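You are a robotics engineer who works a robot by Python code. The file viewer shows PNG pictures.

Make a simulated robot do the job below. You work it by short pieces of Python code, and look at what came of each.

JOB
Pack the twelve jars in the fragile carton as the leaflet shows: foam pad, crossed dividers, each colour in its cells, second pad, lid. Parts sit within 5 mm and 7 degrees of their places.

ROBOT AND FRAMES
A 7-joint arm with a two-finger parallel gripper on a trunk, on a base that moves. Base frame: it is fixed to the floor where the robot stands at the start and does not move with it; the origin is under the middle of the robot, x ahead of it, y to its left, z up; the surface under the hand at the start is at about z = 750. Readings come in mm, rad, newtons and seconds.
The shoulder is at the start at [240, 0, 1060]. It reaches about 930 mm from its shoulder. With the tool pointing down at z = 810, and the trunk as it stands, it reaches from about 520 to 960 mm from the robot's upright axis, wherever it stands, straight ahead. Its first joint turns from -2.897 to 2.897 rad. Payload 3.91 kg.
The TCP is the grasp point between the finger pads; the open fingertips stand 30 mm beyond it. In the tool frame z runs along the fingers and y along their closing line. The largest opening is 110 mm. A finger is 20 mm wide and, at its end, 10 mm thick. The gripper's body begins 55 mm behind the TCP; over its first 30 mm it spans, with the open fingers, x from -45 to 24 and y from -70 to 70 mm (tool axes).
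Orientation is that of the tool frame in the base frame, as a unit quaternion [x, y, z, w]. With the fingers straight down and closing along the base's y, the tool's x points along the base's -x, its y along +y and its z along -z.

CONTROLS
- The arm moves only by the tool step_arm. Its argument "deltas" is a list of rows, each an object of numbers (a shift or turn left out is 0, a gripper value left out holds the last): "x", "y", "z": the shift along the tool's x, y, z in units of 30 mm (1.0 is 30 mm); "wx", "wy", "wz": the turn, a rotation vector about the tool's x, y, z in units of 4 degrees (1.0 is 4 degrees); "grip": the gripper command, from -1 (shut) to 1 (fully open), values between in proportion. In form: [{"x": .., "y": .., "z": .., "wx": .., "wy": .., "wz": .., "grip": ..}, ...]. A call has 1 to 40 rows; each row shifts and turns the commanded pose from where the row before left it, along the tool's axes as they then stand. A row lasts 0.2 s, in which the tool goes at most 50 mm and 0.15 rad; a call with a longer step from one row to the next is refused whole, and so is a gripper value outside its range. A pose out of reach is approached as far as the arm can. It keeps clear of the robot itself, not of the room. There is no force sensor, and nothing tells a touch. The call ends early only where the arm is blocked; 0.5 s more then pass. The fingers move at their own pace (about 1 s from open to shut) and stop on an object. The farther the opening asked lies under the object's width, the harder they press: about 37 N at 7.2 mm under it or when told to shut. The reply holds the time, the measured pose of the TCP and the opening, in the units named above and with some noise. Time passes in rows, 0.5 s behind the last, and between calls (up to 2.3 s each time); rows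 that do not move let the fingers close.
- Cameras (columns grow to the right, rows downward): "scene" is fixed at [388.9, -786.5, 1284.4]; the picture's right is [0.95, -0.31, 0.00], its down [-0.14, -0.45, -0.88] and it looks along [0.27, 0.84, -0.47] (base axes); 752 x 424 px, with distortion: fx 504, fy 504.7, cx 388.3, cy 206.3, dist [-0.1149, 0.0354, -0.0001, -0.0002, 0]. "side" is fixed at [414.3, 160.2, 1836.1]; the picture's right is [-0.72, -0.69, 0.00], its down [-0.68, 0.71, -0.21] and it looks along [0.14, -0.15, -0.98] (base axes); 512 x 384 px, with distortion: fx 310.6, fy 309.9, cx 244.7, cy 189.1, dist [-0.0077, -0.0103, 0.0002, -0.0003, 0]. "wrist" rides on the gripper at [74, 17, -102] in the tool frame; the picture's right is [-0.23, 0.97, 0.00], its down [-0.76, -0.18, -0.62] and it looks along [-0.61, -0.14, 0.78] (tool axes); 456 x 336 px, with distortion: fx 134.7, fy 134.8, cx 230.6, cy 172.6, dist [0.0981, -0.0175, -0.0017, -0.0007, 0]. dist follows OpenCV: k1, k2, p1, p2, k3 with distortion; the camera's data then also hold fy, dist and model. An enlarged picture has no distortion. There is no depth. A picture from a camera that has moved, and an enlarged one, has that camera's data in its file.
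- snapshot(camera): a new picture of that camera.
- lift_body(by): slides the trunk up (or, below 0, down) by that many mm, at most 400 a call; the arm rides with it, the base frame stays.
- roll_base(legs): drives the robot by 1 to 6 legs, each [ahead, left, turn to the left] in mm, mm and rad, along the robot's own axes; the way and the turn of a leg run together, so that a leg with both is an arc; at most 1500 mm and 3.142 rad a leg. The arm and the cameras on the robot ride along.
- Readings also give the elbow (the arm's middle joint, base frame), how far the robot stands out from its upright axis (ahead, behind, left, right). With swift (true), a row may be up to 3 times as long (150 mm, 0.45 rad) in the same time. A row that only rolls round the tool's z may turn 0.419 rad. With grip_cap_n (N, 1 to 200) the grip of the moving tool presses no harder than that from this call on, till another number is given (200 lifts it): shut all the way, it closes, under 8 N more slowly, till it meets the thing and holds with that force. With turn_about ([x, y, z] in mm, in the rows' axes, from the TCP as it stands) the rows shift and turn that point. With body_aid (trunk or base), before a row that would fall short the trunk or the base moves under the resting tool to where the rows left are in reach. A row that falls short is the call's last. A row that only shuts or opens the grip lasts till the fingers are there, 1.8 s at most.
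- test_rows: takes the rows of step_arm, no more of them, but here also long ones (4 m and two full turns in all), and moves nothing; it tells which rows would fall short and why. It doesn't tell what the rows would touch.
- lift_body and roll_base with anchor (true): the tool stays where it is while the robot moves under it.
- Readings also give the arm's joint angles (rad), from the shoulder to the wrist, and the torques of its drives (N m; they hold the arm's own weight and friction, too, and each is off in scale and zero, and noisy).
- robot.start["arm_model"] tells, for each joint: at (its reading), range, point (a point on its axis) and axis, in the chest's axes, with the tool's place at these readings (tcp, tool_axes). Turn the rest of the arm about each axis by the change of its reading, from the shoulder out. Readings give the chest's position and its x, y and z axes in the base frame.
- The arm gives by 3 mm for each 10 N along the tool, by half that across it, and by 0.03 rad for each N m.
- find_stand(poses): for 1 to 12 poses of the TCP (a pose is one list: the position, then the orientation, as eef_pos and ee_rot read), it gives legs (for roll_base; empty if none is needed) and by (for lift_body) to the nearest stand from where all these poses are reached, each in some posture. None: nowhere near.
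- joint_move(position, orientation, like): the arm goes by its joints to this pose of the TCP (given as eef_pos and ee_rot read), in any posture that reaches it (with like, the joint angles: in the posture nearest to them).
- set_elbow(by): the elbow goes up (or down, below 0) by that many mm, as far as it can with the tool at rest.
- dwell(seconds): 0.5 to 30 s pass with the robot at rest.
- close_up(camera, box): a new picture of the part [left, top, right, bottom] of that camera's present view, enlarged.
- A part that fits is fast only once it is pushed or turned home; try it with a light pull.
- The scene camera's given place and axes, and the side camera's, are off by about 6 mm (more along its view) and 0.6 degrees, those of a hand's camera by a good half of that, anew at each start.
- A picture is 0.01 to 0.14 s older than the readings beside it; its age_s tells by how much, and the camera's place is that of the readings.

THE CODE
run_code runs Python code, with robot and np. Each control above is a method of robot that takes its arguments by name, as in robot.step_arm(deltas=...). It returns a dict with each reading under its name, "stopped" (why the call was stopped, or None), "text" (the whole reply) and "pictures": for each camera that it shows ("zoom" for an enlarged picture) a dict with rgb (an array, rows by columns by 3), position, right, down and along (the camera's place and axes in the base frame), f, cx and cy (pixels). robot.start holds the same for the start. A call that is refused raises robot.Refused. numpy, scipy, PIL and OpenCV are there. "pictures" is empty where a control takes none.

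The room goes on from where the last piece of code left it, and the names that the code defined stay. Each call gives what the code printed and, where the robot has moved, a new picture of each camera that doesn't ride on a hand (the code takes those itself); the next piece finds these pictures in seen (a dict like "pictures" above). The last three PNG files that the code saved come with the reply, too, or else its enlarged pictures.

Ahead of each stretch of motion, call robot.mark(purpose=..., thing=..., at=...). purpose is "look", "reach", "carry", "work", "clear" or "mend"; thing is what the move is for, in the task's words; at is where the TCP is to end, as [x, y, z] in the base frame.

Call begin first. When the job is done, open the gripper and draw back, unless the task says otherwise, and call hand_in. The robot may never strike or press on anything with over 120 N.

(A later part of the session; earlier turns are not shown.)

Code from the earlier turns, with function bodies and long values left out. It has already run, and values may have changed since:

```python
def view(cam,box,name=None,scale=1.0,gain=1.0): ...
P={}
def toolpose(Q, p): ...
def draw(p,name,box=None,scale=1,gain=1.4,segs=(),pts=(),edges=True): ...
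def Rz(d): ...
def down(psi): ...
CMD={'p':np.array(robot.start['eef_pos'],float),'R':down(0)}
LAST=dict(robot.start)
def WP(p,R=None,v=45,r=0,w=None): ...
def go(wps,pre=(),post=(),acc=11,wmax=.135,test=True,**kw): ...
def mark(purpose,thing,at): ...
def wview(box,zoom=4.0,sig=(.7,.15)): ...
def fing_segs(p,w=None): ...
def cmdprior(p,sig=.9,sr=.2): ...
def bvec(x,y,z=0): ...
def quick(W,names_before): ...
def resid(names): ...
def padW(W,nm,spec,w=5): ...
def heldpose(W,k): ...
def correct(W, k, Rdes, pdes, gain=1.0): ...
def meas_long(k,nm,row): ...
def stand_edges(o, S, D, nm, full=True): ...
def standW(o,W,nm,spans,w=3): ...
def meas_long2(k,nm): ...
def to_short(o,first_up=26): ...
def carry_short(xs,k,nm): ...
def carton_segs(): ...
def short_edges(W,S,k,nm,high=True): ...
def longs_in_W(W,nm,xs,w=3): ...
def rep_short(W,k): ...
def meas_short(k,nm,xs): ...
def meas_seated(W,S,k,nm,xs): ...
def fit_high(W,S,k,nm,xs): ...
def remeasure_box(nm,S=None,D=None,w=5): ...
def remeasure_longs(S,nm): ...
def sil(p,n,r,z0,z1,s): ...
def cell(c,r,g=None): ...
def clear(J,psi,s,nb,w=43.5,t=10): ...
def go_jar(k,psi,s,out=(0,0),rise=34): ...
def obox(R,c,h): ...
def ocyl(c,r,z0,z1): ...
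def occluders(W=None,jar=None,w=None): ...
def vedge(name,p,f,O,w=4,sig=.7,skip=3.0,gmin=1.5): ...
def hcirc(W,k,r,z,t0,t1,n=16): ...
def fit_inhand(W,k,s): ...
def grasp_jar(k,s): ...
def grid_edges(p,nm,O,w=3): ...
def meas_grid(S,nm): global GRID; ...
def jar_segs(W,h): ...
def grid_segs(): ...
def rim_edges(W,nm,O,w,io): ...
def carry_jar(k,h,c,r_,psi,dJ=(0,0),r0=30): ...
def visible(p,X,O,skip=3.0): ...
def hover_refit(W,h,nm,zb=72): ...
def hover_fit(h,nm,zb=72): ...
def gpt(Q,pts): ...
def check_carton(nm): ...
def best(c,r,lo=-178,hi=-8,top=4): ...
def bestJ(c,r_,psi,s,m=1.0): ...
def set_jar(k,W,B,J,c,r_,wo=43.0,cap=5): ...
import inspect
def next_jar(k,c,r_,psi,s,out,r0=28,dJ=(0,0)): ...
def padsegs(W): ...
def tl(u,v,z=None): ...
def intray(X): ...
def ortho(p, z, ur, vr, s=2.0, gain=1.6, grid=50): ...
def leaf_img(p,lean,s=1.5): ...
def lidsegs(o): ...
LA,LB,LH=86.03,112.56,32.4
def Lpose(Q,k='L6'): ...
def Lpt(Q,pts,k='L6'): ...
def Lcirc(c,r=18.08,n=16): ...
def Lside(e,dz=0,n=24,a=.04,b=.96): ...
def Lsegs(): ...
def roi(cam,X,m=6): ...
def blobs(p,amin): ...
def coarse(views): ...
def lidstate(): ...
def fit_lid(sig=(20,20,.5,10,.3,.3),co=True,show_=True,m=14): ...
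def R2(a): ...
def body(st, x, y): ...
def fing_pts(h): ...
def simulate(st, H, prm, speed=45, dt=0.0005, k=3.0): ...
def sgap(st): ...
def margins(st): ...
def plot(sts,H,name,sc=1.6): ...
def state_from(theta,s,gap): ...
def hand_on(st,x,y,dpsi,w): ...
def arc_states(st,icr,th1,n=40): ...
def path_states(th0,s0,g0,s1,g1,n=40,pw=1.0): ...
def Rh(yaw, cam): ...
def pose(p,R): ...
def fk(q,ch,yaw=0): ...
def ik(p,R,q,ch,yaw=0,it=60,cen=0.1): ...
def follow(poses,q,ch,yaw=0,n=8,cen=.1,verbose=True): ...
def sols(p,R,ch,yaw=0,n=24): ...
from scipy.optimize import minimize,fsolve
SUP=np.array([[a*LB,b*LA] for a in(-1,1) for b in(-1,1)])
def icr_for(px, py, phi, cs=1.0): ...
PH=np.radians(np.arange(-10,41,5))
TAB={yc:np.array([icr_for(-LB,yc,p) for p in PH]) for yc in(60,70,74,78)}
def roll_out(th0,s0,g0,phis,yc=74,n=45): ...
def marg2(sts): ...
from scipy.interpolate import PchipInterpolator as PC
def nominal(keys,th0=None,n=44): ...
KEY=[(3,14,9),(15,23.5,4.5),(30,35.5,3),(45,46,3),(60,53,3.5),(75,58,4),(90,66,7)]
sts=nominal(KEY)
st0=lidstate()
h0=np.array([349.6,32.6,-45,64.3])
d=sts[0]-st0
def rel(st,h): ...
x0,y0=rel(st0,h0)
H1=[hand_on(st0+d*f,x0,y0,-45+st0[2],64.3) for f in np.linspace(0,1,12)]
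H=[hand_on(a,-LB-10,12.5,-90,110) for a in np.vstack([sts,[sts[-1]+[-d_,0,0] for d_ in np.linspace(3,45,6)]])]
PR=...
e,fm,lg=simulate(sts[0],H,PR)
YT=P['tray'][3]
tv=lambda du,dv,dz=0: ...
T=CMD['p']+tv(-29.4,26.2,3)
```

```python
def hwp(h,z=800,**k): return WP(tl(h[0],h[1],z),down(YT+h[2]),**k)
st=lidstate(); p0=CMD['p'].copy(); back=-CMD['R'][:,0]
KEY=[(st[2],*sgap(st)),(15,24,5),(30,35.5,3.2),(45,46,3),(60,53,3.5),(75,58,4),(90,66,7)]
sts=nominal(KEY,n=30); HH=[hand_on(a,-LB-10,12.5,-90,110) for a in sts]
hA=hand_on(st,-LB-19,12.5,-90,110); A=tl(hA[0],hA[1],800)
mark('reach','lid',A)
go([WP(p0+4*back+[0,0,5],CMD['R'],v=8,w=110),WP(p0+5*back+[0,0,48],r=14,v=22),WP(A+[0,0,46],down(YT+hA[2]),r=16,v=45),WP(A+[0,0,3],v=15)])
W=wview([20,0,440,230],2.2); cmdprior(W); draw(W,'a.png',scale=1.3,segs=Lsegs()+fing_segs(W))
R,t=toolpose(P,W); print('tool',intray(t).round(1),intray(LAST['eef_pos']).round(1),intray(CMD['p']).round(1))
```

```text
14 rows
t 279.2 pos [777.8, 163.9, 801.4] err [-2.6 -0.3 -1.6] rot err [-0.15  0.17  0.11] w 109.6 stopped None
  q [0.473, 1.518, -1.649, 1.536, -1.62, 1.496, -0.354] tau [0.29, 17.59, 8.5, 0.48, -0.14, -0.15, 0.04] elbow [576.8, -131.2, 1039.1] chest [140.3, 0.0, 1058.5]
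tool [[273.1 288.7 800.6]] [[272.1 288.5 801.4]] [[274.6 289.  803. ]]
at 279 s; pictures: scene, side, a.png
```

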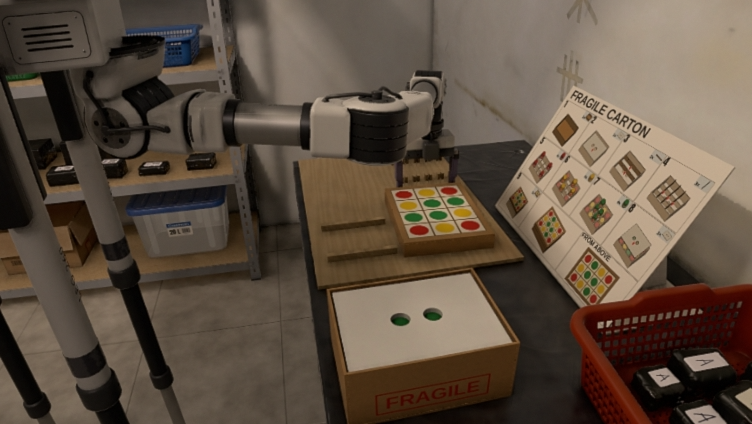

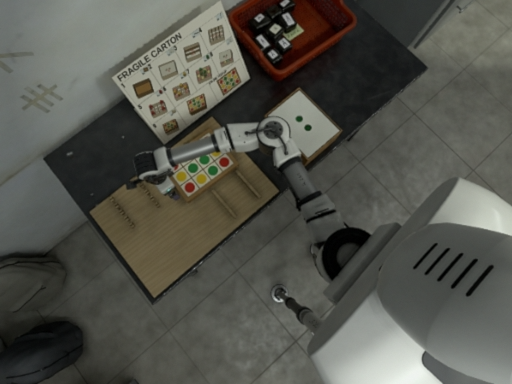

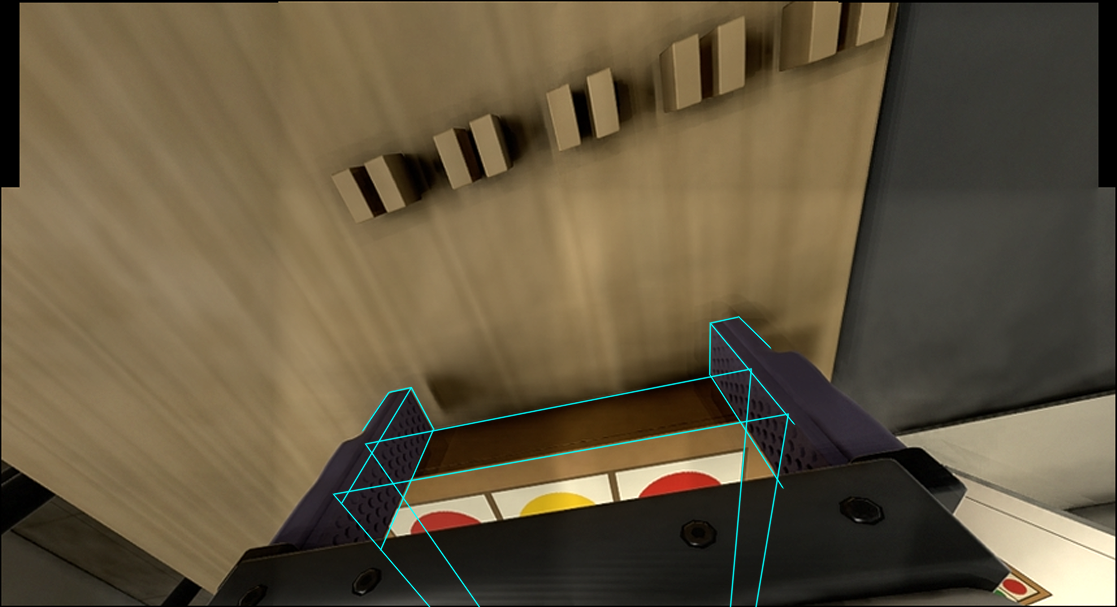

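```python
CMD['p']=CMD['p']+tv(-1.3,-0.4,-2.0)
def leafgap(h,z=800):
    R=down(YT+h[2]); t=tl(h[0],h[1],z)
    pts=[[74+a,17+b,-102+c] for a in(-22,24) for b in(-22,22) for c in(-35,18)]+[[a,b,-55] for a in(-24,24) for b in(-72,72)]+[[a,b,c] for a in(-10,10) for b,c in((66,30),(71,5))]
    X=intray(t+np.array(pts)@R.T); g=(411-X[:,0])*np.sin(np.radians(62))+(X[:,2]-751.5)*np.cos(np.radians(62)); return g[:8].min().round(0),g[8:12].min().round(0),g[12:].min().round(0)
print(np.min([leafgap(h) for h in HH],0))
mark('work','lid',tl(*HH[12][:2],800))
go([hwp(HH[0],v=9)]+[hwp(h,v=15) for h in HH[1:13]])
def set_guess(st): P['L6'][:2]=tl(st[0],st[1])[:2]; P['L6'][3]=YT-st[2]
set_guess(sts[12]); S1,S2=fit_lid(); print('plan',sts[12].round(1),np.round(sgap(sts[12]),1),'now',np.round(sgap(lidstate()),1),margins(lidstate()).round(1))
print('hand on lid',np.round(rel(lidstate(),intray(LAST['eef_pos'])[0]),1))
```

```text
[12. 33.  6.]
13 rows
t 282.3 pos [847.9, 19.1, 800.7] err [ 1.2 -0.9  0.7] rot err [ 0.32  0.13 -0.21] w 109.6 stopped None
  q [0.632, 1.52, -1.646, 1.321, -1.599, 1.484, -0.096] tau [-0.23, 20.05, 8.25, 0.51, -0.11, -0.04, -0.01] elbow [550.0, -183.7, 1039.1] chest [140.3, 0.0, 1058.5]
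coarse (24, np.float64(0.01))
sc 284 0.23 | sd 271 0.12 | L6 [743.37 -56.35 790.96 -40.69  -0.01  -0.03] sd [0.04 0.05 0.05 0.03 0.04 0.05] state u,v,theta [260.2  65.9  34.8]
plan [268.6  64.9  38.9] [42.1  3. ] now [52.5  0.4] [ 0.6 63.3 61.7 19.8]
hand on lid [-125.4   30.1]
at 282 s; pictures: scene, side, b.png, c.png
```

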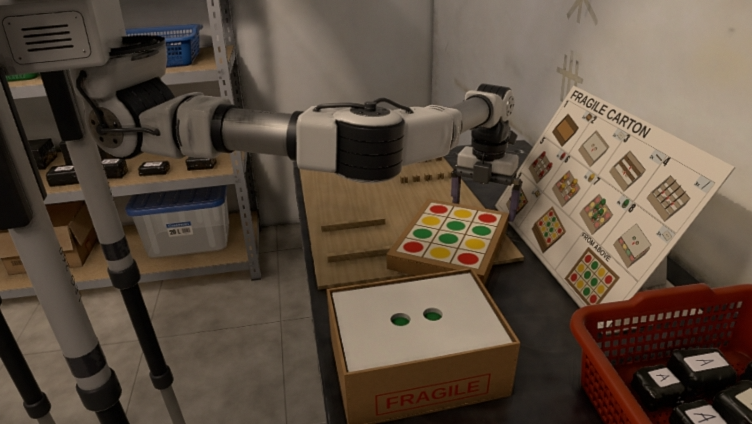

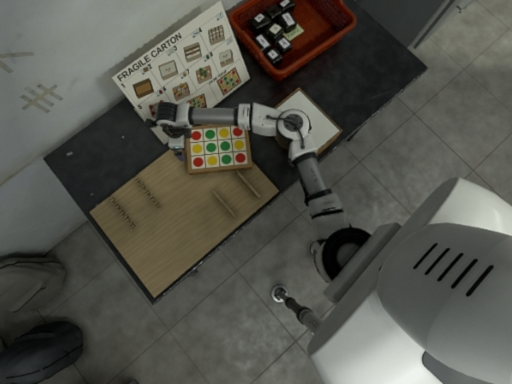

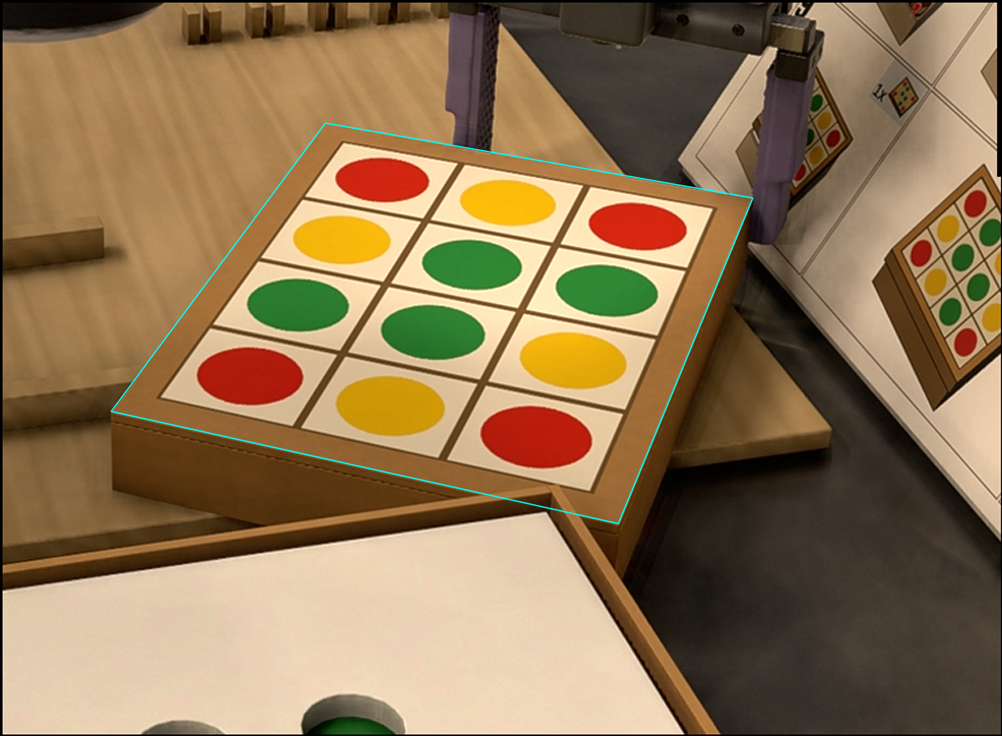

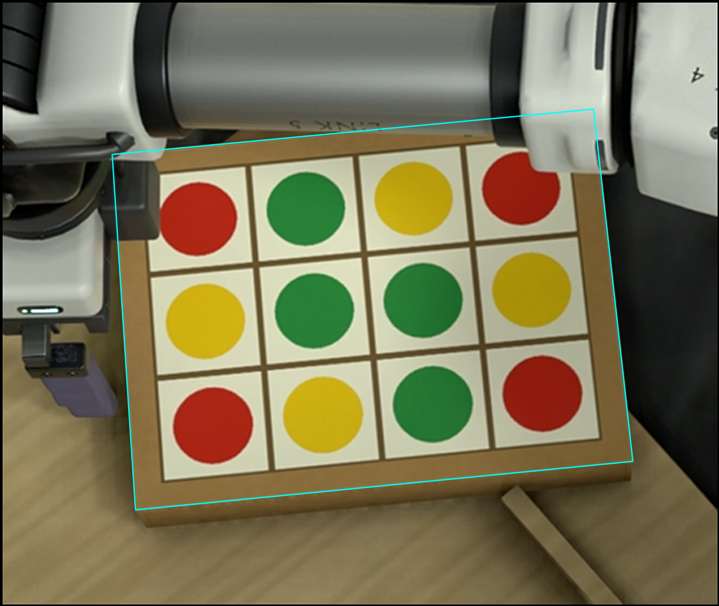

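```python
stA=np.array([255.5,158.2,2.9]); stB=lidstate(); H=[hA]+HH[:13]
Hd=[H[i]+(H[i+1]-H[i])*f for i in range(len(H)-1) for f in(0,.5)]+[H[-1]]
PR=[[mp,ms,mw,cs,0,0] for mp,ms in((.2,.2),(.25,.25),(.3,.3),(.35,.35),(.8,.15),(.8,.2),(.8,.25),(.8,.3),(.5,.5),(.8,.8)) for mw in(.6,) for cs in(1,1.1,.9)]
e,fm,lg=simulate(stA,Hd,PR,speed=75)
print('seen',stB.round(1))
for p_,a,f in zip(PR,e,fm): print(p_[:4],a.round(1),np.round(sgap(a),1),np.round(rel(a,H[-1]),1),f[:2].round(1))
W=wview([130,60,400,225],3.0); cmdprior(W); draw(W,'a.png',scale=1.5,segs=Lsegs()+fing_segs(W))
view('scene',[490,185,545,235],'b.png',1.5,1.6)
```

```text
seen [260.2  65.9  34.8]
[0.2, 0.2, 0.6, 1] [259.1  65.   34.8] [53.9  0. ] [-126.6   29.1] [1.4 0.1]
[0.2, 0.2, 0.6, 1.1] [257.5  77.5  22.9] [62.   3.9] [-107.   61.] [1.4 0. ]
[0.2, 0.2, 0.6, 0.9] [264.4  66.3  37.9] [45.1  0. ] [-123.8   18.8] [1.4 0.2]
[0.25, 0.25, 0.6, 1] [260.9  65.4  35.7] [51.2  0.3] [-125.7   25.9] [1.4 0. ]
[0.25, 0.25, 0.6, 1.1] [261.5  59.8  32.7] [60.3  6.9] [-128.6   29. ] [1.4 0. ]
[0.25, 0.25, 0.6, 0.9] [265.5  66.6  38.6] [43.2  0. ] [-123.1   16.7] [1.4 0.1]
[0.3, 0.3, 0.6, 1] [267.5  63.5  37.8] [45.6  4.4] [-124.   15.] [1.4 0. ]
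[0.3, 0.3, 0.6, 1.1] [268.1  58.   34.9] [54.4 11.3] [-127.3   17.5] [1.4 0. ]
[0.3, 0.3, 0.6, 0.9] [266.1  66.6  38.9] [42.3  0. ] [-122.7   15.6] [1.4 0.1]
[0.35, 0.35, 0.6, 1] [269.   63.   38.2] [44.5  5.5] [-123.5   12.6] [1.4 0. ]
[0.35, 0.35, 0.6, 1.1] [270.9  57.2  35.6] [52.2 13.3] [-126.5   13.2] [1.4 0. ]
[0.35, 0.35, 0.6, 0.9] [267.8  65.3  39. ] [42.1  2.1] [-122.7   13.3] [1.4 0. ]
[0.8, 0.15, 0.6, 1] [264.5  63.9  36.4] [49.2  3.3] [-125.1   20.6] [1.4 0. ]
[0.8, 0.15, 0.6, 1.1] [266.7  58.1  33.8] [57.  11.2] [-127.6   21.3] [1.4 0. ]
[0.8, 0.15, 0.6, 0.9] [268.5  64.8  39. ] [42.1  3. ] [-122.7   12.4] [1.4 0. ]
[0.8, 0.2, 0.6, 1] [264.4  64.1  36.5] [48.9  3. ] [-125.    20.5] [1.4 0. ]
[0.8, 0.2, 0.6, 1.1] [266.7  58.2  33.8] [56.9 11.1] [-127.5   21.3] [1.4 0. ]
[0.8, 0.2, 0.6, 0.9] [268.5  64.8  39. ] [42.1  3. ] [-122.7   12.4] [1.4 0. ]
[0.8, 0.25, 0.6, 1] [264.2  64.7  36.8] [48.2  2.3] [-124.7   20.5] [1.4 0. ]
[0.8, 0.25, 0.6, 1.1] [266.5  58.5  33.9] [56.6 10.7] [-127.4   21.3] [1.4 0. ]
[0.8, 0.25, 0.6, 0.9] [268.5  64.8  39. ] [42.1  3. ] [-122.7   12.4] [1.4 0. ]
[0.8, 0.3, 0.6, 1] [267.9  63.4  37.9] [45.3  4.7] [-123.9   14.3] [1.4 0. ]
[0.8, 0.3, 0.6, 1.1] [268.5  57.9  35. ] [54.1 11.6] [-127.2   16.9] [1.4 0. ]
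[0.8, 0.3, 0.6, 0.9] [268.5  64.8  39. ] [42.1  3. ] [-122.7   12.4] [1.4 0. ]
[0.5, 0.5, 0.6, 1] [269.1  63.   38.2] [44.4  5.5] [-123.5   12.6] [1.4 0. ]
[0.5, 0.5, 0.6, 1.1] [271.   57.2  35.6] [52.2 13.4] [-126.5   13.1] [1.4 0. ]
[0.5, 0.5, 0.6, 0.9] [268.5  64.8  39. ] [42.1  3. ] [-122.7   12.4] [1.4 0. ]
[0.8, 0.8, 0.6, 1] [269.1  63.   38.2] [44.4  5.6] [-123.5   12.5] [1.4 0. ]
[0.8, 0.8, 0.6, 1.1] [271.   57.2  35.6] [52.2 13.4] [-126.5   13.1] [1.4 0. ]
[0.8, 0.8, 0.6, 0.9] [268.5  64.8  39. ] [42.1  3. ] [-122.7   12.4] [1.4 0. ]
at 282 s; pictures: a.png, b.png
```

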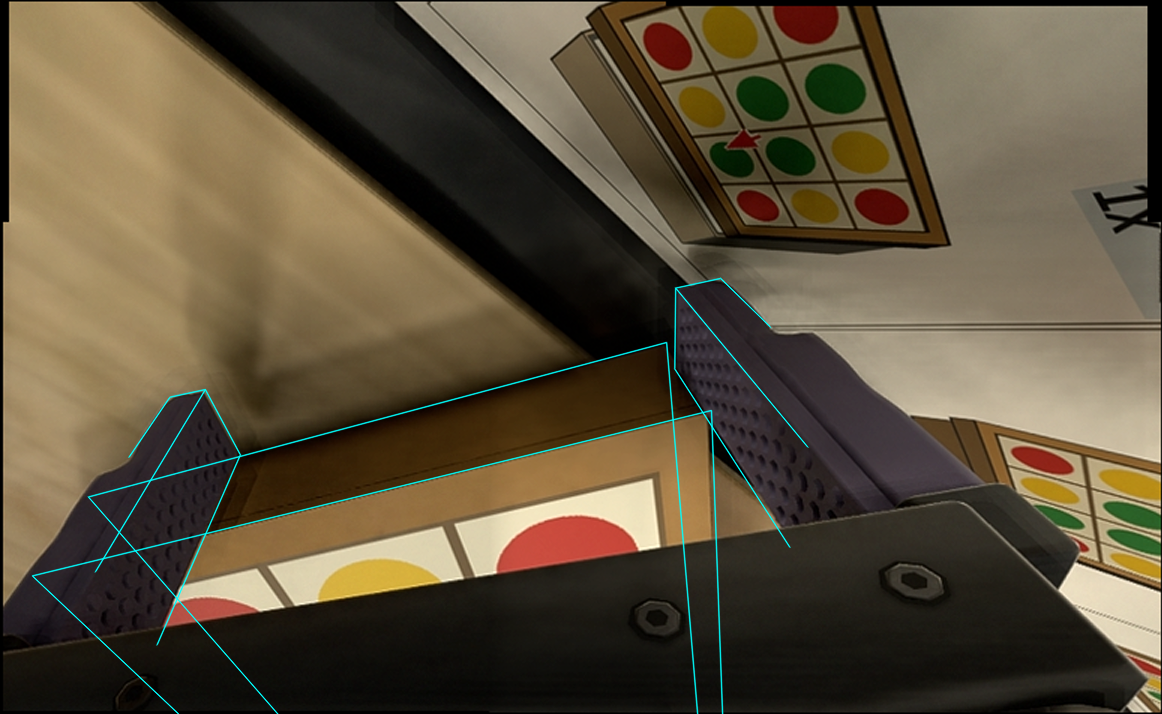

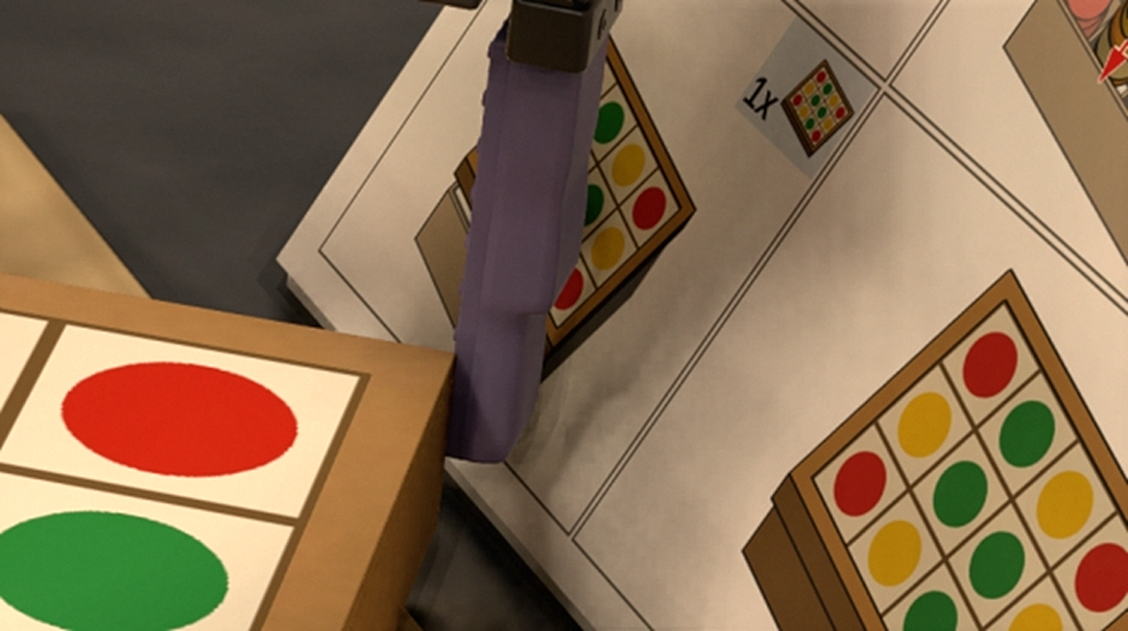

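```python
from scipy.optimize import linprog
def supports(q):
    Rm_=R2(q[2]); c=(np.array([[1,1],[1,-1],[-1,-1],[-1,1]])*[LA-1.5,LB-1.5])@Rm_.T+q[:2]; pts=list(c)
    for i in range(4):
        a,b=c[i],c[(i+1)%4]
        for ax,val in((1,.01),(0,378.99),(0,.01),(0,-15.99)):
            if (a[ax]-val)*(b[ax]-val)<0: pts.append(a+(b-a)*(val-a[ax])/(b[ax]-a[ax]))
    pts=np.array(pts); h=np.where((pts[:,0]>0)&(pts[:,0]<379)&(pts[:,1]>0),7.7,np.where(pts[:,0]>-16,0,-99.)); A=np.c_[np.ones(len(pts)),(pts-q[:2])/100]
    z=linprog([1,0,0],A_ub=-A,b_ub=-h,bounds=[(None,None)]*3).x; z0=z.copy()
    z=minimize(lambda z:(z[0]+5*(np.maximum(h-A@z,0)**2).sum(),np.array([1,0,0])-10*A.T@np.maximum(h-A@z,0)),z-[.03,0,0],jac=True,method='BFGS').x
    w=np.maximum(h-A@z,0); w/=w.sum(); out=np.zeros((12,3)); k_=np.argsort(-w)[:12]; out[:len(k_)]=np.c_[(pts[k_]-q[:2])@Rm_,w[k_]]; return out,z0
src=inspect.getsource(simulate)
src=src.replace("def simulate(","def simulate2(").replace("rs=r*prm[:,3,None,None]","\n        if i%150==0: SP=np.array([supports(a)[0] if b else np.r_[np.c_[cor,[.25]*4],np.zeros((8,3))] for a,b in zip(q,prm[:,3])])\n        rs=np.einsum('nij,nkj->nki',Rm_,SP[...,:2])").replace("f=-Ft/4*vs","f=-Ft*SP[...,2:]*vs").replace("Rm_,cor); \n","Rm_,cor)\n")
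exec(src)
PR=[[m,m,.6,1,0,0] for m in(.1,.15,.2,.25,.3,.4,.6)]
e,fm,lg=simulate2(stA,Hd,PR,speed=75); print('seen',stB.round(1))
for p_,a,f in zip(PR,e,fm): print(p_[:4],a.round(1),np.round(sgap(a),1),np.round(rel(a,H[-1]),1),f[:2].round(1))
def hooked(st,w=110,eng=13,off=(0,0)):
    al=np.arcsin(eng/w); yh=np.array([-np.sin(al),np.cos(al)]); xh=np.array([np.cos(al),np.sin(al)])
    c=np.array([-LB+eng,-LA])+yh*w/2-xh*10+off; return np.r_[body(st,*c),-90-st[2]+np.degrees(al),w]
for nm,KEY in(('a',[(34.8,52.5,.4),(50,53,10),(60,54,11),(75,58,7),(90,70,8)]),('b',[(34.8,52.5,.4),(50,54,13),(60,55,16),(75,62,11),(90,78,10)])):
    sts=nominal(KEY,n=28); H=[hooked(a) for a in sts]; print(nm,'nominal',marg2(sts).min(0).round(1)[:3],sts[-1].round(0))
    PR=[[m,m,mw,cs,0,0] for m in(.15,.25,.7) for mw in(.5,1) for cs in(1,0)]
    e,fm,lg=simulate2(stB,H,PR,speed=70)
    for j,p_ in enumerate(PR): print(p_[:4],e[j].round(0),fm[j].round(1),np.array([margins(a) for a in lg[::2,j]]).min(0).round(1),[(round(a[2]),*np.round(sgap(a)).tolist()) for a in lg[7::7,j]])
```

```text
seen [260.2  65.9  34.8]
[0.1, 0.1, 0.6, 1] [260.3  65.4  35.5] [51.9  0. ] [-125.9   26.9] [1.4 0.1]
[0.15, 0.15, 0.6, 1] [261.   65.7  35.9] [50.7  0. ] [-125.5   25.5] [1.4 0.1]
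[0.2, 0.2, 0.6, 1] [261.9  65.9  36.4] [49.2  0. ] [-125.1   23.9] [1.4 0.1]
[0.25, 0.25, 0.6, 1] [264.1  66.2  37.8] [45.5  0. ] [-123.9   19.2] [1.4 0.1]
[0.3, 0.3, 0.6, 1] [267.4  65.7  39. ] [42.1  1.5] [-122.7   13.9] [1.4 0. ]
[0.4, 0.4, 0.6, 1] [268.5  64.8  39. ] [42.1  3. ] [-122.7   12.4] [1.4 0. ]
[0.6, 0.6, 0.6, 1] [268.5  64.8  39. ] [42.1  3. ] [-122.7   12.4] [1.4 0. ]
a nominal [ 0.6 -0.2 10.4] [198. -28.  90.]
[0.15, 0.15, 0.5, 1] [197. -32.  88.] [1.3 0.  0.  0.9 0.  0. ] [ 0.6 63.3 -0.2 10.2] [(45, 53.0, 9.0), (55, 57.0, 15.0), (69, 56.0, 8.0), (80, 63.0, 8.0), (88, 74.0, 13.0)]
[0.15, 0.15, 0.5, 0] [197. -32.  88.] [1.7 0.  0.  1.2 0.  0. ] [ 0.6 63.3 -0.3  9.9] [(45, 54.0, 10.0), (54, 59.0, 18.0), (69, 56.0, 8.0), (80, 63.0, 8.0), (88, 75.0, 13.0)]
[0.15, 0.15, 1, 1] [197. -30.  89.] [42.4  2.9  0.  27.9  0.   0. ] [ 0.6 63.3 -8.  10.2] [(45, 53.0, 9.0), (55, 57.0, 15.0), (72, 53.0, 1.0), (81, 61.0, 6.0), (89, 72.0, 11.0)]
[0.15, 0.15, 1, 0] [197. -32.  88.] [63.5  7.7  0.  42.   0.   0. ] [  0.6  63.3 -11.8   9.9] [(45, 54.0, 10.0), (54, 59.0, 18.0), (78, 54.0, 9.0), (80, 63.0, 8.0), (88, 75.0, 13.0)]
[0.25, 0.25, 0.5, 1] [197. -32.  88.] [1.2 0.  0.  0.9 0.  0. ] [ 0.6 63.3 -0.2 10.2] [(45, 53.0, 9.0), (55, 57.0, 15.0), (69, 56.0, 8.0), (80, 63.0, 8.0), (88, 74.0, 13.0)]
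[0.25, 0.25, 0.5, 0] [197. -32.  88.] [1.6 0.  0.  1.2 0.  0. ] [ 0.6 63.3 -0.3 10. ] [(45, 54.0, 10.0), (54, 59.0, 18.0), (69, 56.0, 8.0), (80, 63.0, 8.0), (88, 75.0, 13.0)]
[0.25, 0.25, 1, 1] [197. -30.  89.] [41.7  4.1  0.  28.6  0.   0. ] [ 0.6 63.3 -8.1 10.2] [(45, 53.0, 9.0), (55, 57.0, 15.0), (72, 53.0, 2.0), (81, 61.0, 7.0), (89, 73.0, 11.0)]
[0.25, 0.25, 1, 0] [197. -32.  88.] [61.7  8.9  0.  42.3  0.   0. ] [  0.6  63.3 -12.9  10. ] [(45, 54.0, 10.0), (54, 59.0, 18.0), (77, 52.0, 9.0), (81, 62.0, 9.0), (88, 75.0, 13.0)]
[0.7, 0.7, 0.5, 1] [197. -32.  88.] [1.  0.  0.  0.8 0.  0. ] [ 0.6 63.3 -0.2 10.3] [(45, 53.0, 9.0), (55, 57.0, 15.0), (69, 56.0, 8.0), (80, 63.0, 8.0), (88, 74.0, 13.0)]
[0.7, 0.7, 0.5, 0] [197. -32.  88.] [1.2 0.  0.  1.  0.  0. ] [ 0.6 63.3 -0.2 10. ] [(45, 53.0, 9.0), (54, 59.0, 18.0), (69, 56.0, 8.0), (80, 63.0, 8.0), (88, 74.0, 14.0)]
[0.7, 0.7, 1, 1] [197. -31.  89.] [38.9  2.9  0.  27.1  0.   0. ] [ 0.6 63.3 -7.7 10.3] [(45, 53.0, 9.0), (55, 57.0, 15.0), (72, 54.0, 1.0), (81, 61.0, 7.0), (89, 73.0, 12.0)]
[0.7, 0.7, 1, 0] [198. -36.  90.] [62.1  8.7  0.  43.4  0.   0. ] [  0.6  63.3 -14.4  10. ] [(45, 53.0, 9.0), (54, 59.0, 18.0), (77, 55.0, 8.0), (83, 57.0, 11.0), (90, 69.0, 16.0)]
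b nominal [ 0.6 -5.4  9.5] [190. -30.  90.]
[0.15, 0.15, 0.5, 1] [189. -32.  89.] [1.4 0.  0.  1.  0.  0. ] [ 0.6 63.3 -0.2  9.7] [(45, 53.0, 9.0), (55, 55.0, 16.0), (69, 54.0, 9.0), (80, 63.0, 8.0), (89, 81.0, 13.0)]
[0.15, 0.15, 0.5, 0] [189. -33.  89.] [1.7 0.  0.  1.2 0.  0. ] [ 0.6 63.3 -0.3  9.4] [(45, 54.0, 10.0), (54, 57.0, 19.0), (69, 54.0, 9.0), (80, 63.0, 8.0), (89, 81.0, 14.0)]
[0.15, 0.15, 1, 1] [189. -30.  90.] [42.7  2.5  0.  28.2  0.   0. ] [ 0.6 63.3 -7.8  9.7] [(45, 53.0, 9.0), (55, 55.0, 16.0), (73, 51.0, 1.0), (82, 61.0, 5.0), (90, 78.0, 10.0)]
[0.15, 0.15, 1, 0] [189. -33.  89.] [58.8  6.5  0.  38.9  0.   0. ] [  0.6  63.3 -10.1   9.4] [(45, 54.0, 10.0), (54, 57.0, 19.0), (78, 53.0, 8.0), (80, 63.0, 8.0), (89, 81.0, 14.0)]
[0.25, 0.25, 0.5, 1] [189. -32.  89.] [1.4 0.  0.  1.  0.  0. ] [ 0.6 63.3 -0.3  9.7] [(45, 53.0, 9.0), (55, 55.0, 16.0), (69, 54.0, 9.0), (80, 63.0, 8.0), (89, 81.0, 13.0)]
[0.25, 0.25, 0.5, 0] [189. -33.  89.] [1.6 0.  0.  1.2 0.  0. ] [ 0.6 63.3 -0.3  9.4] [(45, 54.0, 10.0), (54, 57.0, 19.0), (69, 54.0, 9.0), (80, 63.0, 8.0), (89, 81.0, 14.0)]
[0.25, 0.25, 1, 1] [189. -30.  90.] [42.2  3.8  0.  29.1  0.   0. ] [ 0.6 63.3 -8.   9.7] [(45, 53.0, 9.0), (55, 55.0, 16.0), (73, 51.0, 2.0), (81, 61.0, 5.0), (90, 78.0, 10.0)]
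[0.25, 0.25, 1, 0] [189. -33.  89.] [56.5  7.4  0.  38.9  0.   0. ] [  0.6  63.3 -10.1   9.4] [(45, 54.0, 10.0), (54, 57.0, 19.0), (77, 53.0, 9.0), (80, 63.0, 8.0), (89, 81.0, 14.0)]
[0.7, 0.7, 0.5, 1] [190. -28.  91.] [1.6 0.  0.  1.3 0.  0. ] [ 0.6 63.3 -0.4  9.5] [(45, 53.0, 10.0), (55, 55.0, 16.0), (69, 54.0, 9.0), (81, 62.0, 7.0), (91, 75.0, 7.0)]
[0.7, 0.7, 0.5, 0] [190. -28.  91.] [1.7 0.  0.  1.3 0.  0. ] [ 0.6 63.3 -0.4  9.5] [(45, 54.0, 10.0), (55, 57.0, 18.0), (69, 54.0, 9.0), (81, 63.0, 7.0), (91, 75.0, 7.0)]
[0.7, 0.7, 1, 1] [190. -34.  91.] [49.7  5.4  0.  35.   0.   0. ] [ 0.6 63.3 -8.2  9.5] [(45, 53.0, 10.0), (55, 55.0, 16.0), (76, 50.0, 4.0), (83, 59.0, 7.0), (91, 76.0, 13.0)]
[0.7, 0.7, 1, 0] [190. -36.  91.] [60.9  8.5  0.  43.4  0.   0. ] [  0.6  63.3 -14.1   9.5] [(45, 54.0, 10.0), (55, 57.0, 18.0), (75, 54.0, 2.0), (84, 56.0, 12.0), (91, 76.0, 15.0)]
at 282 s; pictures: none, as the robot has not moved
```

```python
def line(st,y=10,lead=0):
    # outer finger's outer edge on the rear face; hand yawed CW by lead
    al=-np.radians(lead); yh=np.array([-np.sin(al),np.cos(al)]); xh=np.array([np.cos(al),np.sin(al)])
    c=np.array([-LB,y+66])-yh*66-xh*10; return np.r_[body(st,*c),-90-st[2]-lead,110]
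def dense(H,n=3): return [H[i]+(H[i+1]-H[i])*f/n for i in range(len(H)-1) for f in range(n)]+[H[-1]]
def wallgap(t,s): return (188.3-s*np.cos(np.radians(t)))/np.sin(np.radians(t))-172
ph1=nominal([(34.8,52.5,.4),(45,52.5,9),(55,51,17.5)],n=8); print(marg2(ph1).min(0).round(1),ph1[-1].round(1))
for nm,K2 in(('a',[(55,51,17.5),(62,57,wallgap(62,57)),(70,62,wallgap(70,62)),(80,74,wallgap(80,74)-1),(90,98,8)]),):
    ph2=nominal(K2,n=15); H1=[hooked(a) for a in ph1]
    H2=[hooked(ph2[0],eng=-1.5,off=(0,-1))]+[line(a,y,1.5*(a[2]<88)) for a,y in zip(ph2[1:],np.interp(np.arange(1,15),[0,3,14],[-25,8,6]))]+[line(ph2[-1]+[-d_,0,0],6) for d_ in(15,30,45)]
    H=dense(H1+H2); PR=[[m,m,mw,cs,0,0] for m in(.12,.22,.7) for mw in(.3,.6,1) for cs in(1,0)]
    e,fm,lg=simulate2(stB,H,PR,speed=70); print('target',(ph2[-1]+[-45,0,0]).round(0),np.min([leafgap(h) for h in H],0))
    for j,p_ in enumerate(PR): print(p_[:4],e[j].round(0),fm[j].round(1),np.array([margins(a) for a in lg[::2,j]]).min(0).round(1),[(round(a[2]),*np.round(sgap(a)).tolist()) for a in lg[14::7,j]])
plot(lg[::6,8],H[::9],'a.png')
```

```text
[0.6 3.8 8.2 2.3] [264.8  16.5  55. ]
target [125. -28.  90.] [12. 44. 18.]
[0.12, 0.12, 0.3, 1] [124. -22.  90.] [0.8 0.  0.  0.2 0.  0. ] [ 0.6 63.3 -0.1  8.2] [(55, 51.0, 17.0), (58, 55.0, 15.0), (67, 60.0, 7.0), (77, 70.0, 4.0), (87, 82.0, 1.0), (90, 121.0, 2.0)]
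[0.12, 0.12, 0.3, 0] [124. -20.  90.] [0.8 0.2 0.  0.2 0.  0. ] [-0.  63.3 -0.1  7.8] [(54, 52.0, 19.0), (58, 58.0, 14.0), (65, 66.0, 5.0), (74, 79.0, 1.0), (83, 95.0, -0.0), (90, 121.0, -0.0)]
[0.12, 0.12, 0.6, 1] [124. -22.  90.] [0.8 0.  0.  0.3 0.  0. ] [ 0.6 63.3 -0.1  8.2] [(55, 51.0, 17.0), (58, 55.0, 15.0), (67, 60.0, 7.0), (77, 70.0, 4.0), (87, 82.0, 1.0), (90, 121.0, 2.0)]
[0.12, 0.12, 0.6, 0] [124. -20.  90.] [0.8 0.2 0.  0.3 0.  0. ] [-0.  63.3 -0.1  7.8] [(54, 52.0, 19.0), (58, 58.0, 15.0), (65, 66.0, 5.0), (74, 79.0, 1.0), (83, 95.0, 0.0), (90, 121.0, 0.0)]
[0.12, 0.12, 1, 1] [124. -22.  90.] [1.6 0.  0.  1.  0.  0. ] [ 0.6 63.3 -0.3  8.2] [(55, 51.0, 17.0), (58, 56.0, 15.0), (67, 60.0, 7.0), (77, 70.0, 4.0), (87, 82.0, 1.0), (90, 121.0, 2.0)]
[0.12, 0.12, 1, 0] [124. -20.  90.] [2.8 0.2 0.  1.8 0.  0. ] [-0.  63.3 -0.3  7.8] [(54, 52.0, 19.0), (57, 58.0, 15.0), (65, 66.0, 5.0), (74, 79.0, 1.0), (83, 94.0, 0.0), (90, 121.0, 0.0)]
[0.22, 0.22, 0.3, 1] [124. -29.  90.] [0.8 0.  0.  0.2 0.  0. ] [ 0.6 63.3 -0.1  8.2] [(55, 51.0, 18.0), (59, 53.0, 16.0), (68, 57.0, 8.0), (78, 66.0, 5.0), (87, 82.0, 6.0), (90, 121.0, 9.0)]
[0.22, 0.22, 0.3, 0] [124. -21.  90.] [0.8 0.  0.  0.2 0.  0. ] [ 0.6 63.3 -0.1  7.8] [(55, 52.0, 19.0), (58, 56.0, 15.0), (66, 63.0, 6.0), (76, 75.0, 3.0), (85, 90.0, 2.0), (90, 121.0, 1.0)]
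[0.22, 0.22, 0.6, 1] [124. -30.  90.] [1.1 0.  0.  0.4 0.  0. ] [ 0.6 63.3 -0.1  8.2] [(55, 51.0, 18.0), (59, 53.0, 16.0), (68, 56.0, 8.0), (79, 66.0, 6.0), (87, 82.0, 6.0), (90, 121.0, 10.0)]
[0.22, 0.22, 0.6, 0] [124. -22.  90.] [0.8 0.  0.  0.4 0.  0. ] [ 0.6 63.3 -0.1  7.8] [(55, 52.0, 19.0), (58, 56.0, 15.0), (66, 62.0, 6.0), (76, 74.0, 4.0), (85, 89.0, 3.0), (90, 121.0, 2.0)]
[0.22, 0.22, 1, 1] [124. -30.  90.] [4.1 0.  0.  2.9 0.  0. ] [ 0.6 63.3 -0.9  8.2] [(55, 51.0, 18.0), (60, 51.0, 17.0), (68, 56.0, 8.0), (79, 66.0, 6.0), (87, 82.0, 7.0), (90, 121.0, 10.0)]
[0.22, 0.22, 1, 0] [124. -27.  90.] [7.7 0.  0.  5.6 0.  0. ] [ 0.6 63.3 -1.7  7.8] [(55, 52.0, 19.0), (60, 52.0, 16.0), (68, 57.0, 8.0), (78, 69.0, 6.0), (87, 85.0, 5.0), (90, 121.0, 7.0)]
[0.7, 0.7, 0.3, 1] [124. -36.  90.] [4.8 0.  0.  4.6 0.  0. ] [ 0.6 63.3 -1.1  8.2] [(55, 51.0, 18.0), (62, 49.0, 15.0), (76, 52.0, 9.0), (85, 62.0, 11.0), (93, 79.0, 13.0), (90, 121.0, 16.0)]
[0.7, 0.7, 0.3, 0] [124. -36.  90.] [5.  0.  0.  4.8 0.  0. ] [ 0.6 63.3 -1.1  8. ] [(55, 51.0, 18.0), (62, 49.0, 15.0), (76, 52.0, 9.0), (85, 62.0, 11.0), (93, 79.0, 13.0), (90, 121.0, 16.0)]
[0.7, 0.7, 0.6, 1] [126. -47.  99.] [68.3  4.3  0.  54.9  0.   0. ] [  0.6  63.3 -24.    8.2] [(55, 51.0, 18.0), (62, 46.0, 23.0), (81, 35.0, 4.0), (90, 41.0, 9.0), (98, 56.0, 10.0), (98, 96.0, 21.0)]
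[0.7, 0.7, 0.6, 0] [124. -33.  90.] [23.8  2.   0.  24.3  0.   0. ] [ 0.6 63.3 -7.9  8. ] [(55, 51.0, 18.0), (61, 47.0, 22.0), (80, 62.0, 2.0), (80, 65.0, 4.0), (87, 82.0, 8.0), (90, 121.0, 13.0)]
[0.7, 0.7, 1, 1] [138. -49.  94.] [89.1  0.   0.  69.6  0.   0. ] [  0.6  63.3 -18.    7.2] [(55, 51.0, 18.0), (62, 43.0, 24.0), (76, 35.0, 15.0), (87, 45.0, 14.0), (95, 60.0, 17.0), (95, 98.0, 28.0)]
[0.7, 0.7, 1, 0] [138. -49.  94.] [88.8  0.   0.  69.5  0.   0. ] [  0.6  63.3 -17.8   7.3] [(55, 51.0, 18.0), (60, 47.0, 26.0), (79, 34.0, 10.0), (87, 45.0, 14.0), (95, 61.0, 18.0), (95, 99.0, 28.0)]
at 282 s; pictures: a.png
```

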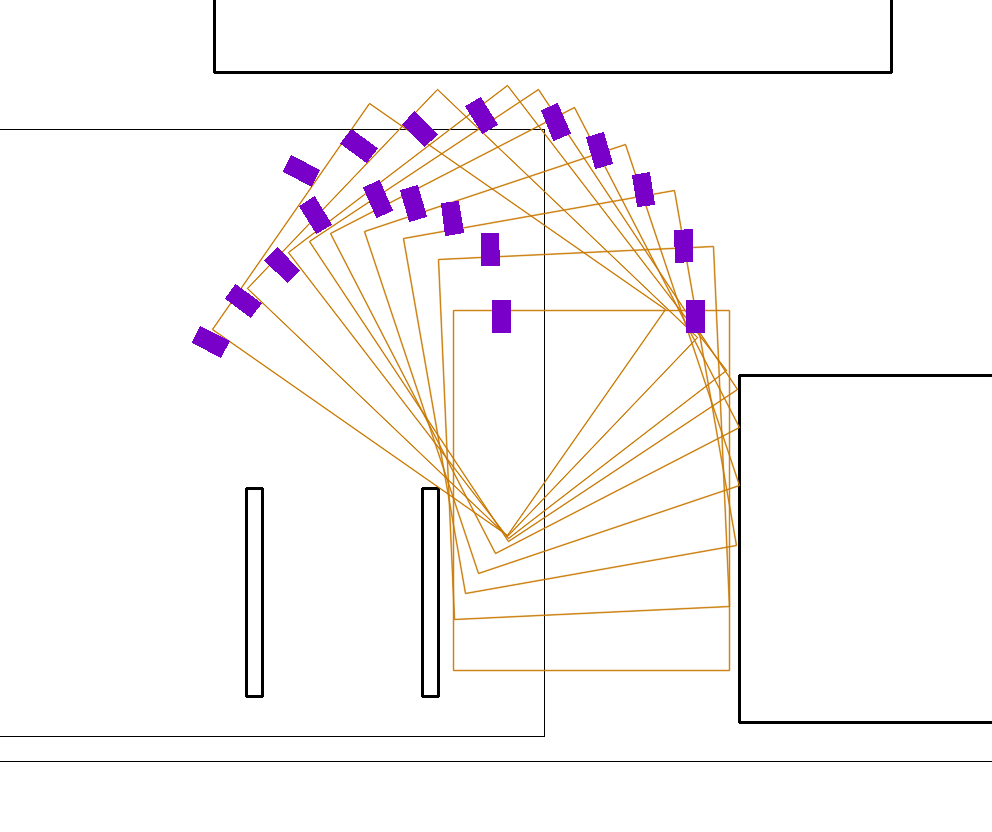

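```python
st=lidstate(); mark('work','lid',tl(*hooked(ph1[-1])[:2],800))
hc=np.r_[intray(CMD['p'])[0,:2],0,110]; x_,y_=rel(st,hc)
hk=lambda a,**k:hooked(a,eng=15,**k)
w1=np.r_[body(st,x_-4,y_-14),-90-st[2]-2.5,110]; w2=np.r_[body(st,-128,-35),-90-st[2],110]
go([hwp(w1,v=16),hwp(w2,v=22,r=5),hwp(hk(st,off=(-2,-3.5)),v=9),hwp(hk(ph1[0]),v=7)]+[hwp(hk(a),v=13) for a in ph1[1:]])
set_guess(ph1[-1]); S1,S2=fit_lid(sig=(20,20,1,10,1,1)); print('plan',ph1[-1].round(1),np.round(sgap(ph1[-1]),1),'now',np.round(sgap(lidstate()),1),margins(lidstate()).round(1))
print('hand on lid',np.round(rel(lidstate(),intray(LAST['eef_pos'])[0]),1),np.round(rel(ph1[-1],hk(ph1[-1])),1))
```

```text
14 rows
t 285.5 pos [826.5, -23.3, 800.8] err [-0.8 -2.1  0.8] rot err [ 0.04 -0.11  0.09] w 109.8 stopped None
  q [0.756, 1.522, -1.649, 1.431, -1.609, 1.484, 0.031] tau [-0.26, 18.47, 8.5, 0.19, -0.16, -0.11, -0.02] elbow [524.5, -223.2, 1034.3] chest [140.2, 0.5, 1057.1]
coarse (23, np.float64(0.14))
sc 265 0.21 | sd 256 0.12 | L6 [ 743.39 -107.78  790.88  -61.      0.99    0.06] sd [0.05 0.05 0.05 0.04 0.05 0.04] state u,v,theta [265.5  14.7  55.2]
plan [264.8  16.5  55. ] [51.  17.5] now [51.2 19.2] [ 19.2 109.5   2.1   8. ]
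hand on lid [-113.6  -33.6] [-115.   -32.9]
at 286 s; pictures: scene, side, b.png, c.png
```

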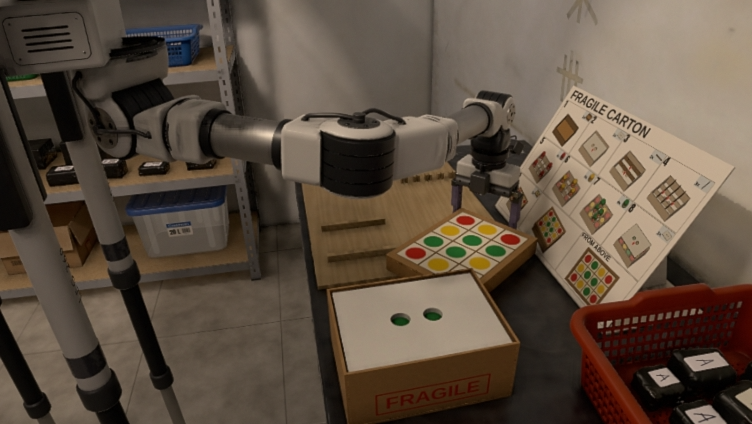

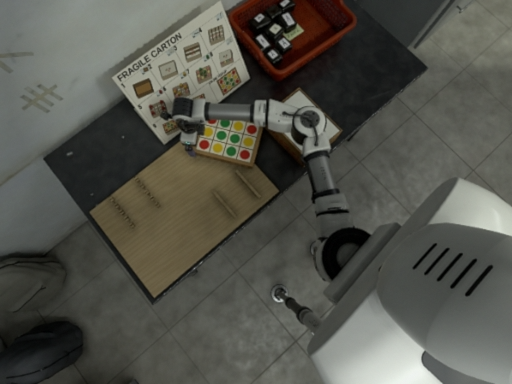

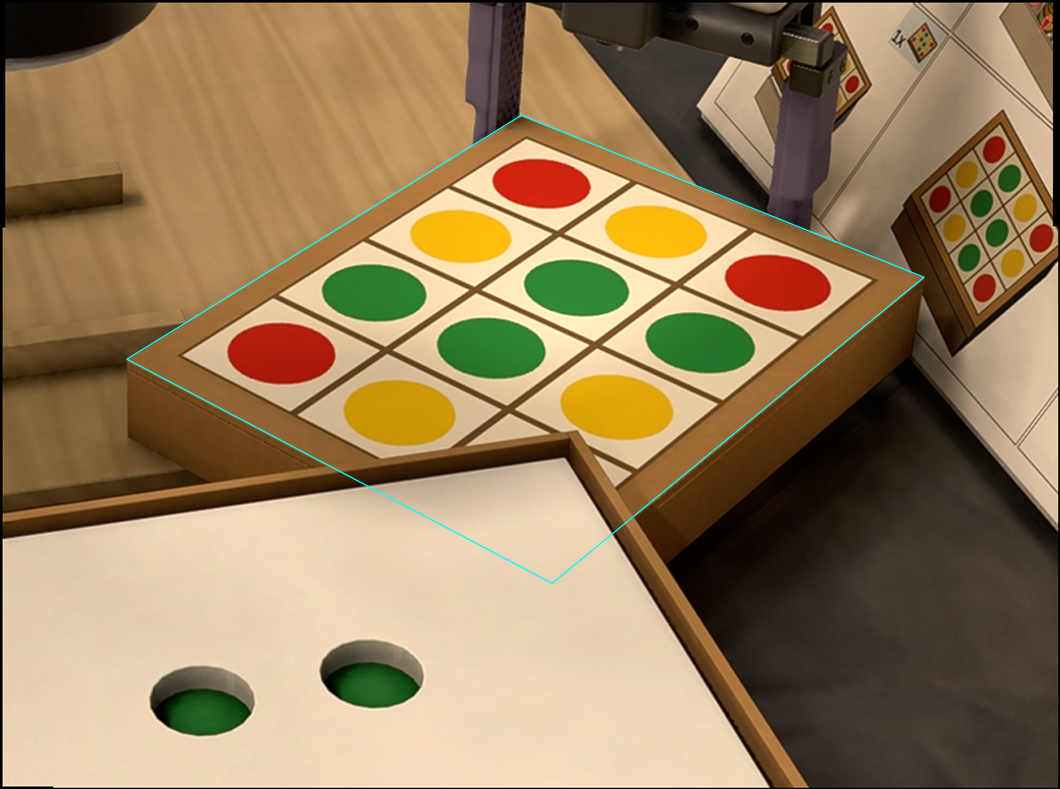

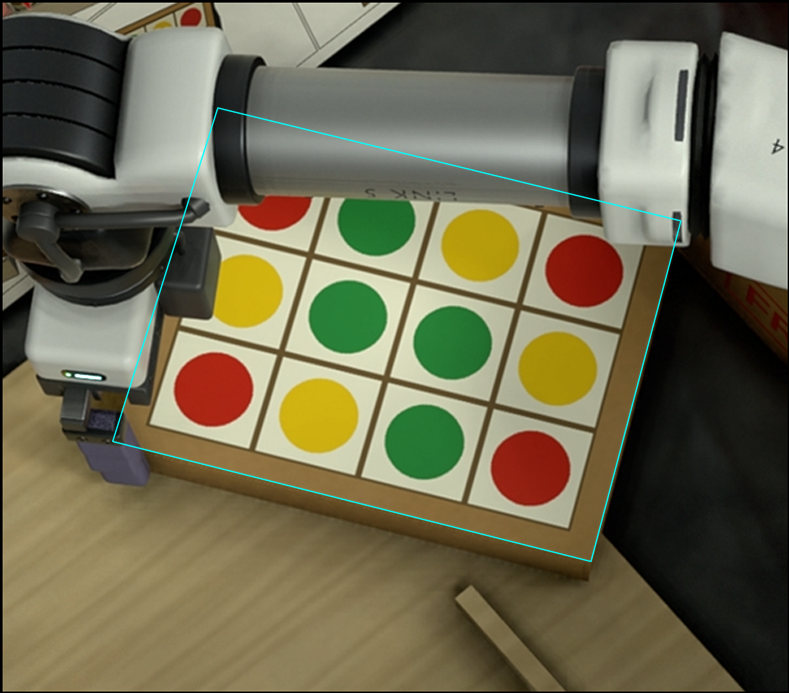

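```python
stC=lidstate()
K2=[(stC[2],*sgap(stC)),(62,59,wallgap(62,59)),(70,66,wallgap(70,66)),(80,77,wallgap(80,77)-1),(90,102,7)]
ph2=nominal(K2,n=15); print(marg2(ph2).min(0).round(1),ph2[-1].round(1))
H2=[line(a,y,1.5*(a[2]<88)) for a,y in zip(ph2,np.linspace(7,5,15))]+[line(ph2[-1]+[-d_,0,0],5) for d_ in np.linspace(15,ph2[-1][0]-77,6)]
H=dense(H2); PR=[[m,m,mw,cs,0,0] for m in(.12,.22,.7) for mw in(.3,1) for cs in(1,0)]+[[.2,.2,.5,1,du,dv] for du,dv in((2,0),(0,2),(0,-2))]
e,fm,lg=simulate2(stC,H,PR,speed=70); print(np.min([leafgap(h) for h in H],0))
for j,p_ in enumerate(PR): print(p_,e[j].round(0),fm[j].round(1),np.round(rel(e[j],H[-1])),[(round(a[2]),*np.round(sgap(a)).tolist()) for a in lg[5::5,j][:5]])
```

```text
[ 4.4 -0.5  8.   1.6] [165.6 -27.   90. ]
[ 6. 31.  4.]
[0.12, 0.12, 0.3, 1, 0, 0] [ 77. -22.  90.] [0.8 0.  0.  0.2 0.  0. ] [-123.   10.] [(63, 60.0, 9.0), (70, 67.0, 4.0), (78, 74.0, 4.0), (85, 83.0, 2.0), (90, 100.0, 2.0)]
[0.12, 0.12, 0.3, 0, 0, 0] [ 77. -20.  90.] [0.8 0.2 0.  0.2 0.  0. ] [-123.   12.] [(62, 61.0, 9.0), (69, 70.0, 3.0), (75, 80.0, 1.0), (82, 92.0, 1.0), (88, 105.0, 0.0)]
[0.12, 0.12, 1, 1, 0, 0] [ 77. -22.  90.] [0.9 0.  0.  0.4 0.  0. ] [-123.   10.] [(63, 60.0, 9.0), (70, 67.0, 4.0), (78, 74.0, 4.0), (85, 83.0, 2.0), (90, 100.0, 2.0)]
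[0.12, 0.12, 1, 0, 0, 0] [ 77. -20.  90.] [0.9 0.2 0.  0.4 0.  0. ] [-123.   12.] [(63, 60.0, 9.0), (70, 69.0, 3.0), (76, 80.0, 2.0), (82, 91.0, 1.0), (88, 104.0, 0.0)]
[0.22, 0.22, 0.3, 1, 0, 0] [ 77. -24.  90.] [0.8 0.  0.  0.2 0.  0. ] [-123.    8.] [(63, 60.0, 9.0), (70, 67.0, 4.0), (78, 74.0, 3.0), (85, 83.0, 2.0), (90, 100.0, 3.0)]
[0.22, 0.22, 0.3, 0, 0, 0] [ 77. -23.  90.] [0.8 0.  0.  0.2 0.  0. ] [-123.    9.] [(63, 60.0, 9.0), (70, 68.0, 4.0), (77, 76.0, 3.0), (83, 88.0, 3.0), (90, 101.0, 3.0)]
[0.22, 0.22, 1, 1, 0, 0] [ 77. -24.  90.] [0.9 0.  0.  0.4 0.  0. ] [-123.    8.] [(63, 60.0, 9.0), (70, 67.0, 4.0), (78, 74.0, 3.0), (85, 83.0, 2.0), (90, 100.0, 3.0)]
[0.22, 0.22, 1, 0, 0, 0] [ 77. -24.  90.] [0.9 0.  0.  0.4 0.  0. ] [-123.    8.] [(63, 60.0, 9.0), (70, 67.0, 4.0), (77, 76.0, 4.0), (83, 87.0, 4.0), (90, 100.0, 3.0)]
[0.7, 0.7, 0.3, 1, 0, 0] [ 77. -25.  90.] [0.8 0.  0.  0.2 0.  0. ] [-123.    7.] [(63, 60.0, 9.0), (70, 67.0, 4.0), (78, 74.0, 3.0), (85, 83.0, 2.0), (90, 100.0, 4.0)]
[0.7, 0.7, 0.3, 0, 0, 0] [ 77. -25.  90.] [0.8 0.  0.  0.2 0.  0. ] [-123.    7.] [(63, 60.0, 9.0), (70, 67.0, 4.0), (77, 75.0, 4.0), (84, 86.0, 4.0), (90, 100.0, 4.0)]
[0.7, 0.7, 1, 1, 0, 0] [ 77. -25.  90.] [0.9 0.  0.  0.4 0.  0. ] [-123.    7.] [(63, 60.0, 9.0), (70, 67.0, 4.0), (78, 74.0, 3.0), (85, 83.0, 2.0), (90, 100.0, 4.0)]
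[0.7, 0.7, 1, 0, 0, 0] [ 77. -25.  90.] [0.9 0.  0.  0.4 0.  0. ] [-123.    7.] [(63, 60.0, 9.0), (70, 67.0, 4.0), (77, 75.0, 4.0), (84, 86.0, 4.0), (90, 100.0, 4.0)]
[0.2, 0.2, 0.5, 1, 2, 0] [ 79. -22.  90.] [0.8 0.1 0.  0.2 0.  0. ] [-121.   10.] [(62, 59.0, 10.0), (70, 66.0, 4.0), (77, 73.0, 3.0), (84, 82.0, 1.0), (90, 98.0, 2.0)]
[0.2, 0.2, 0.5, 1, 0, 2] [ 77. -23.  90.] [0.8 0.  0.  0.2 0.  0. ] [-123.    9.] [(63, 60.0, 9.0), (70, 67.0, 4.0), (77, 74.0, 3.0), (85, 83.0, 2.0), (90, 100.0, 2.0)]
[0.2, 0.2, 0.5, 1, 0, -2] [ 77. -25.  90.] [6.  0.  0.  0.2 0.  0. ] [-123.    7.] [(63, 60.0, 9.0), (71, 66.0, 4.0), (78, 73.0, 4.0), (85, 82.0, 2.0), (90, 100.0, 4.0)]
at 286 s; pictures: none, as the robot has not moved
```

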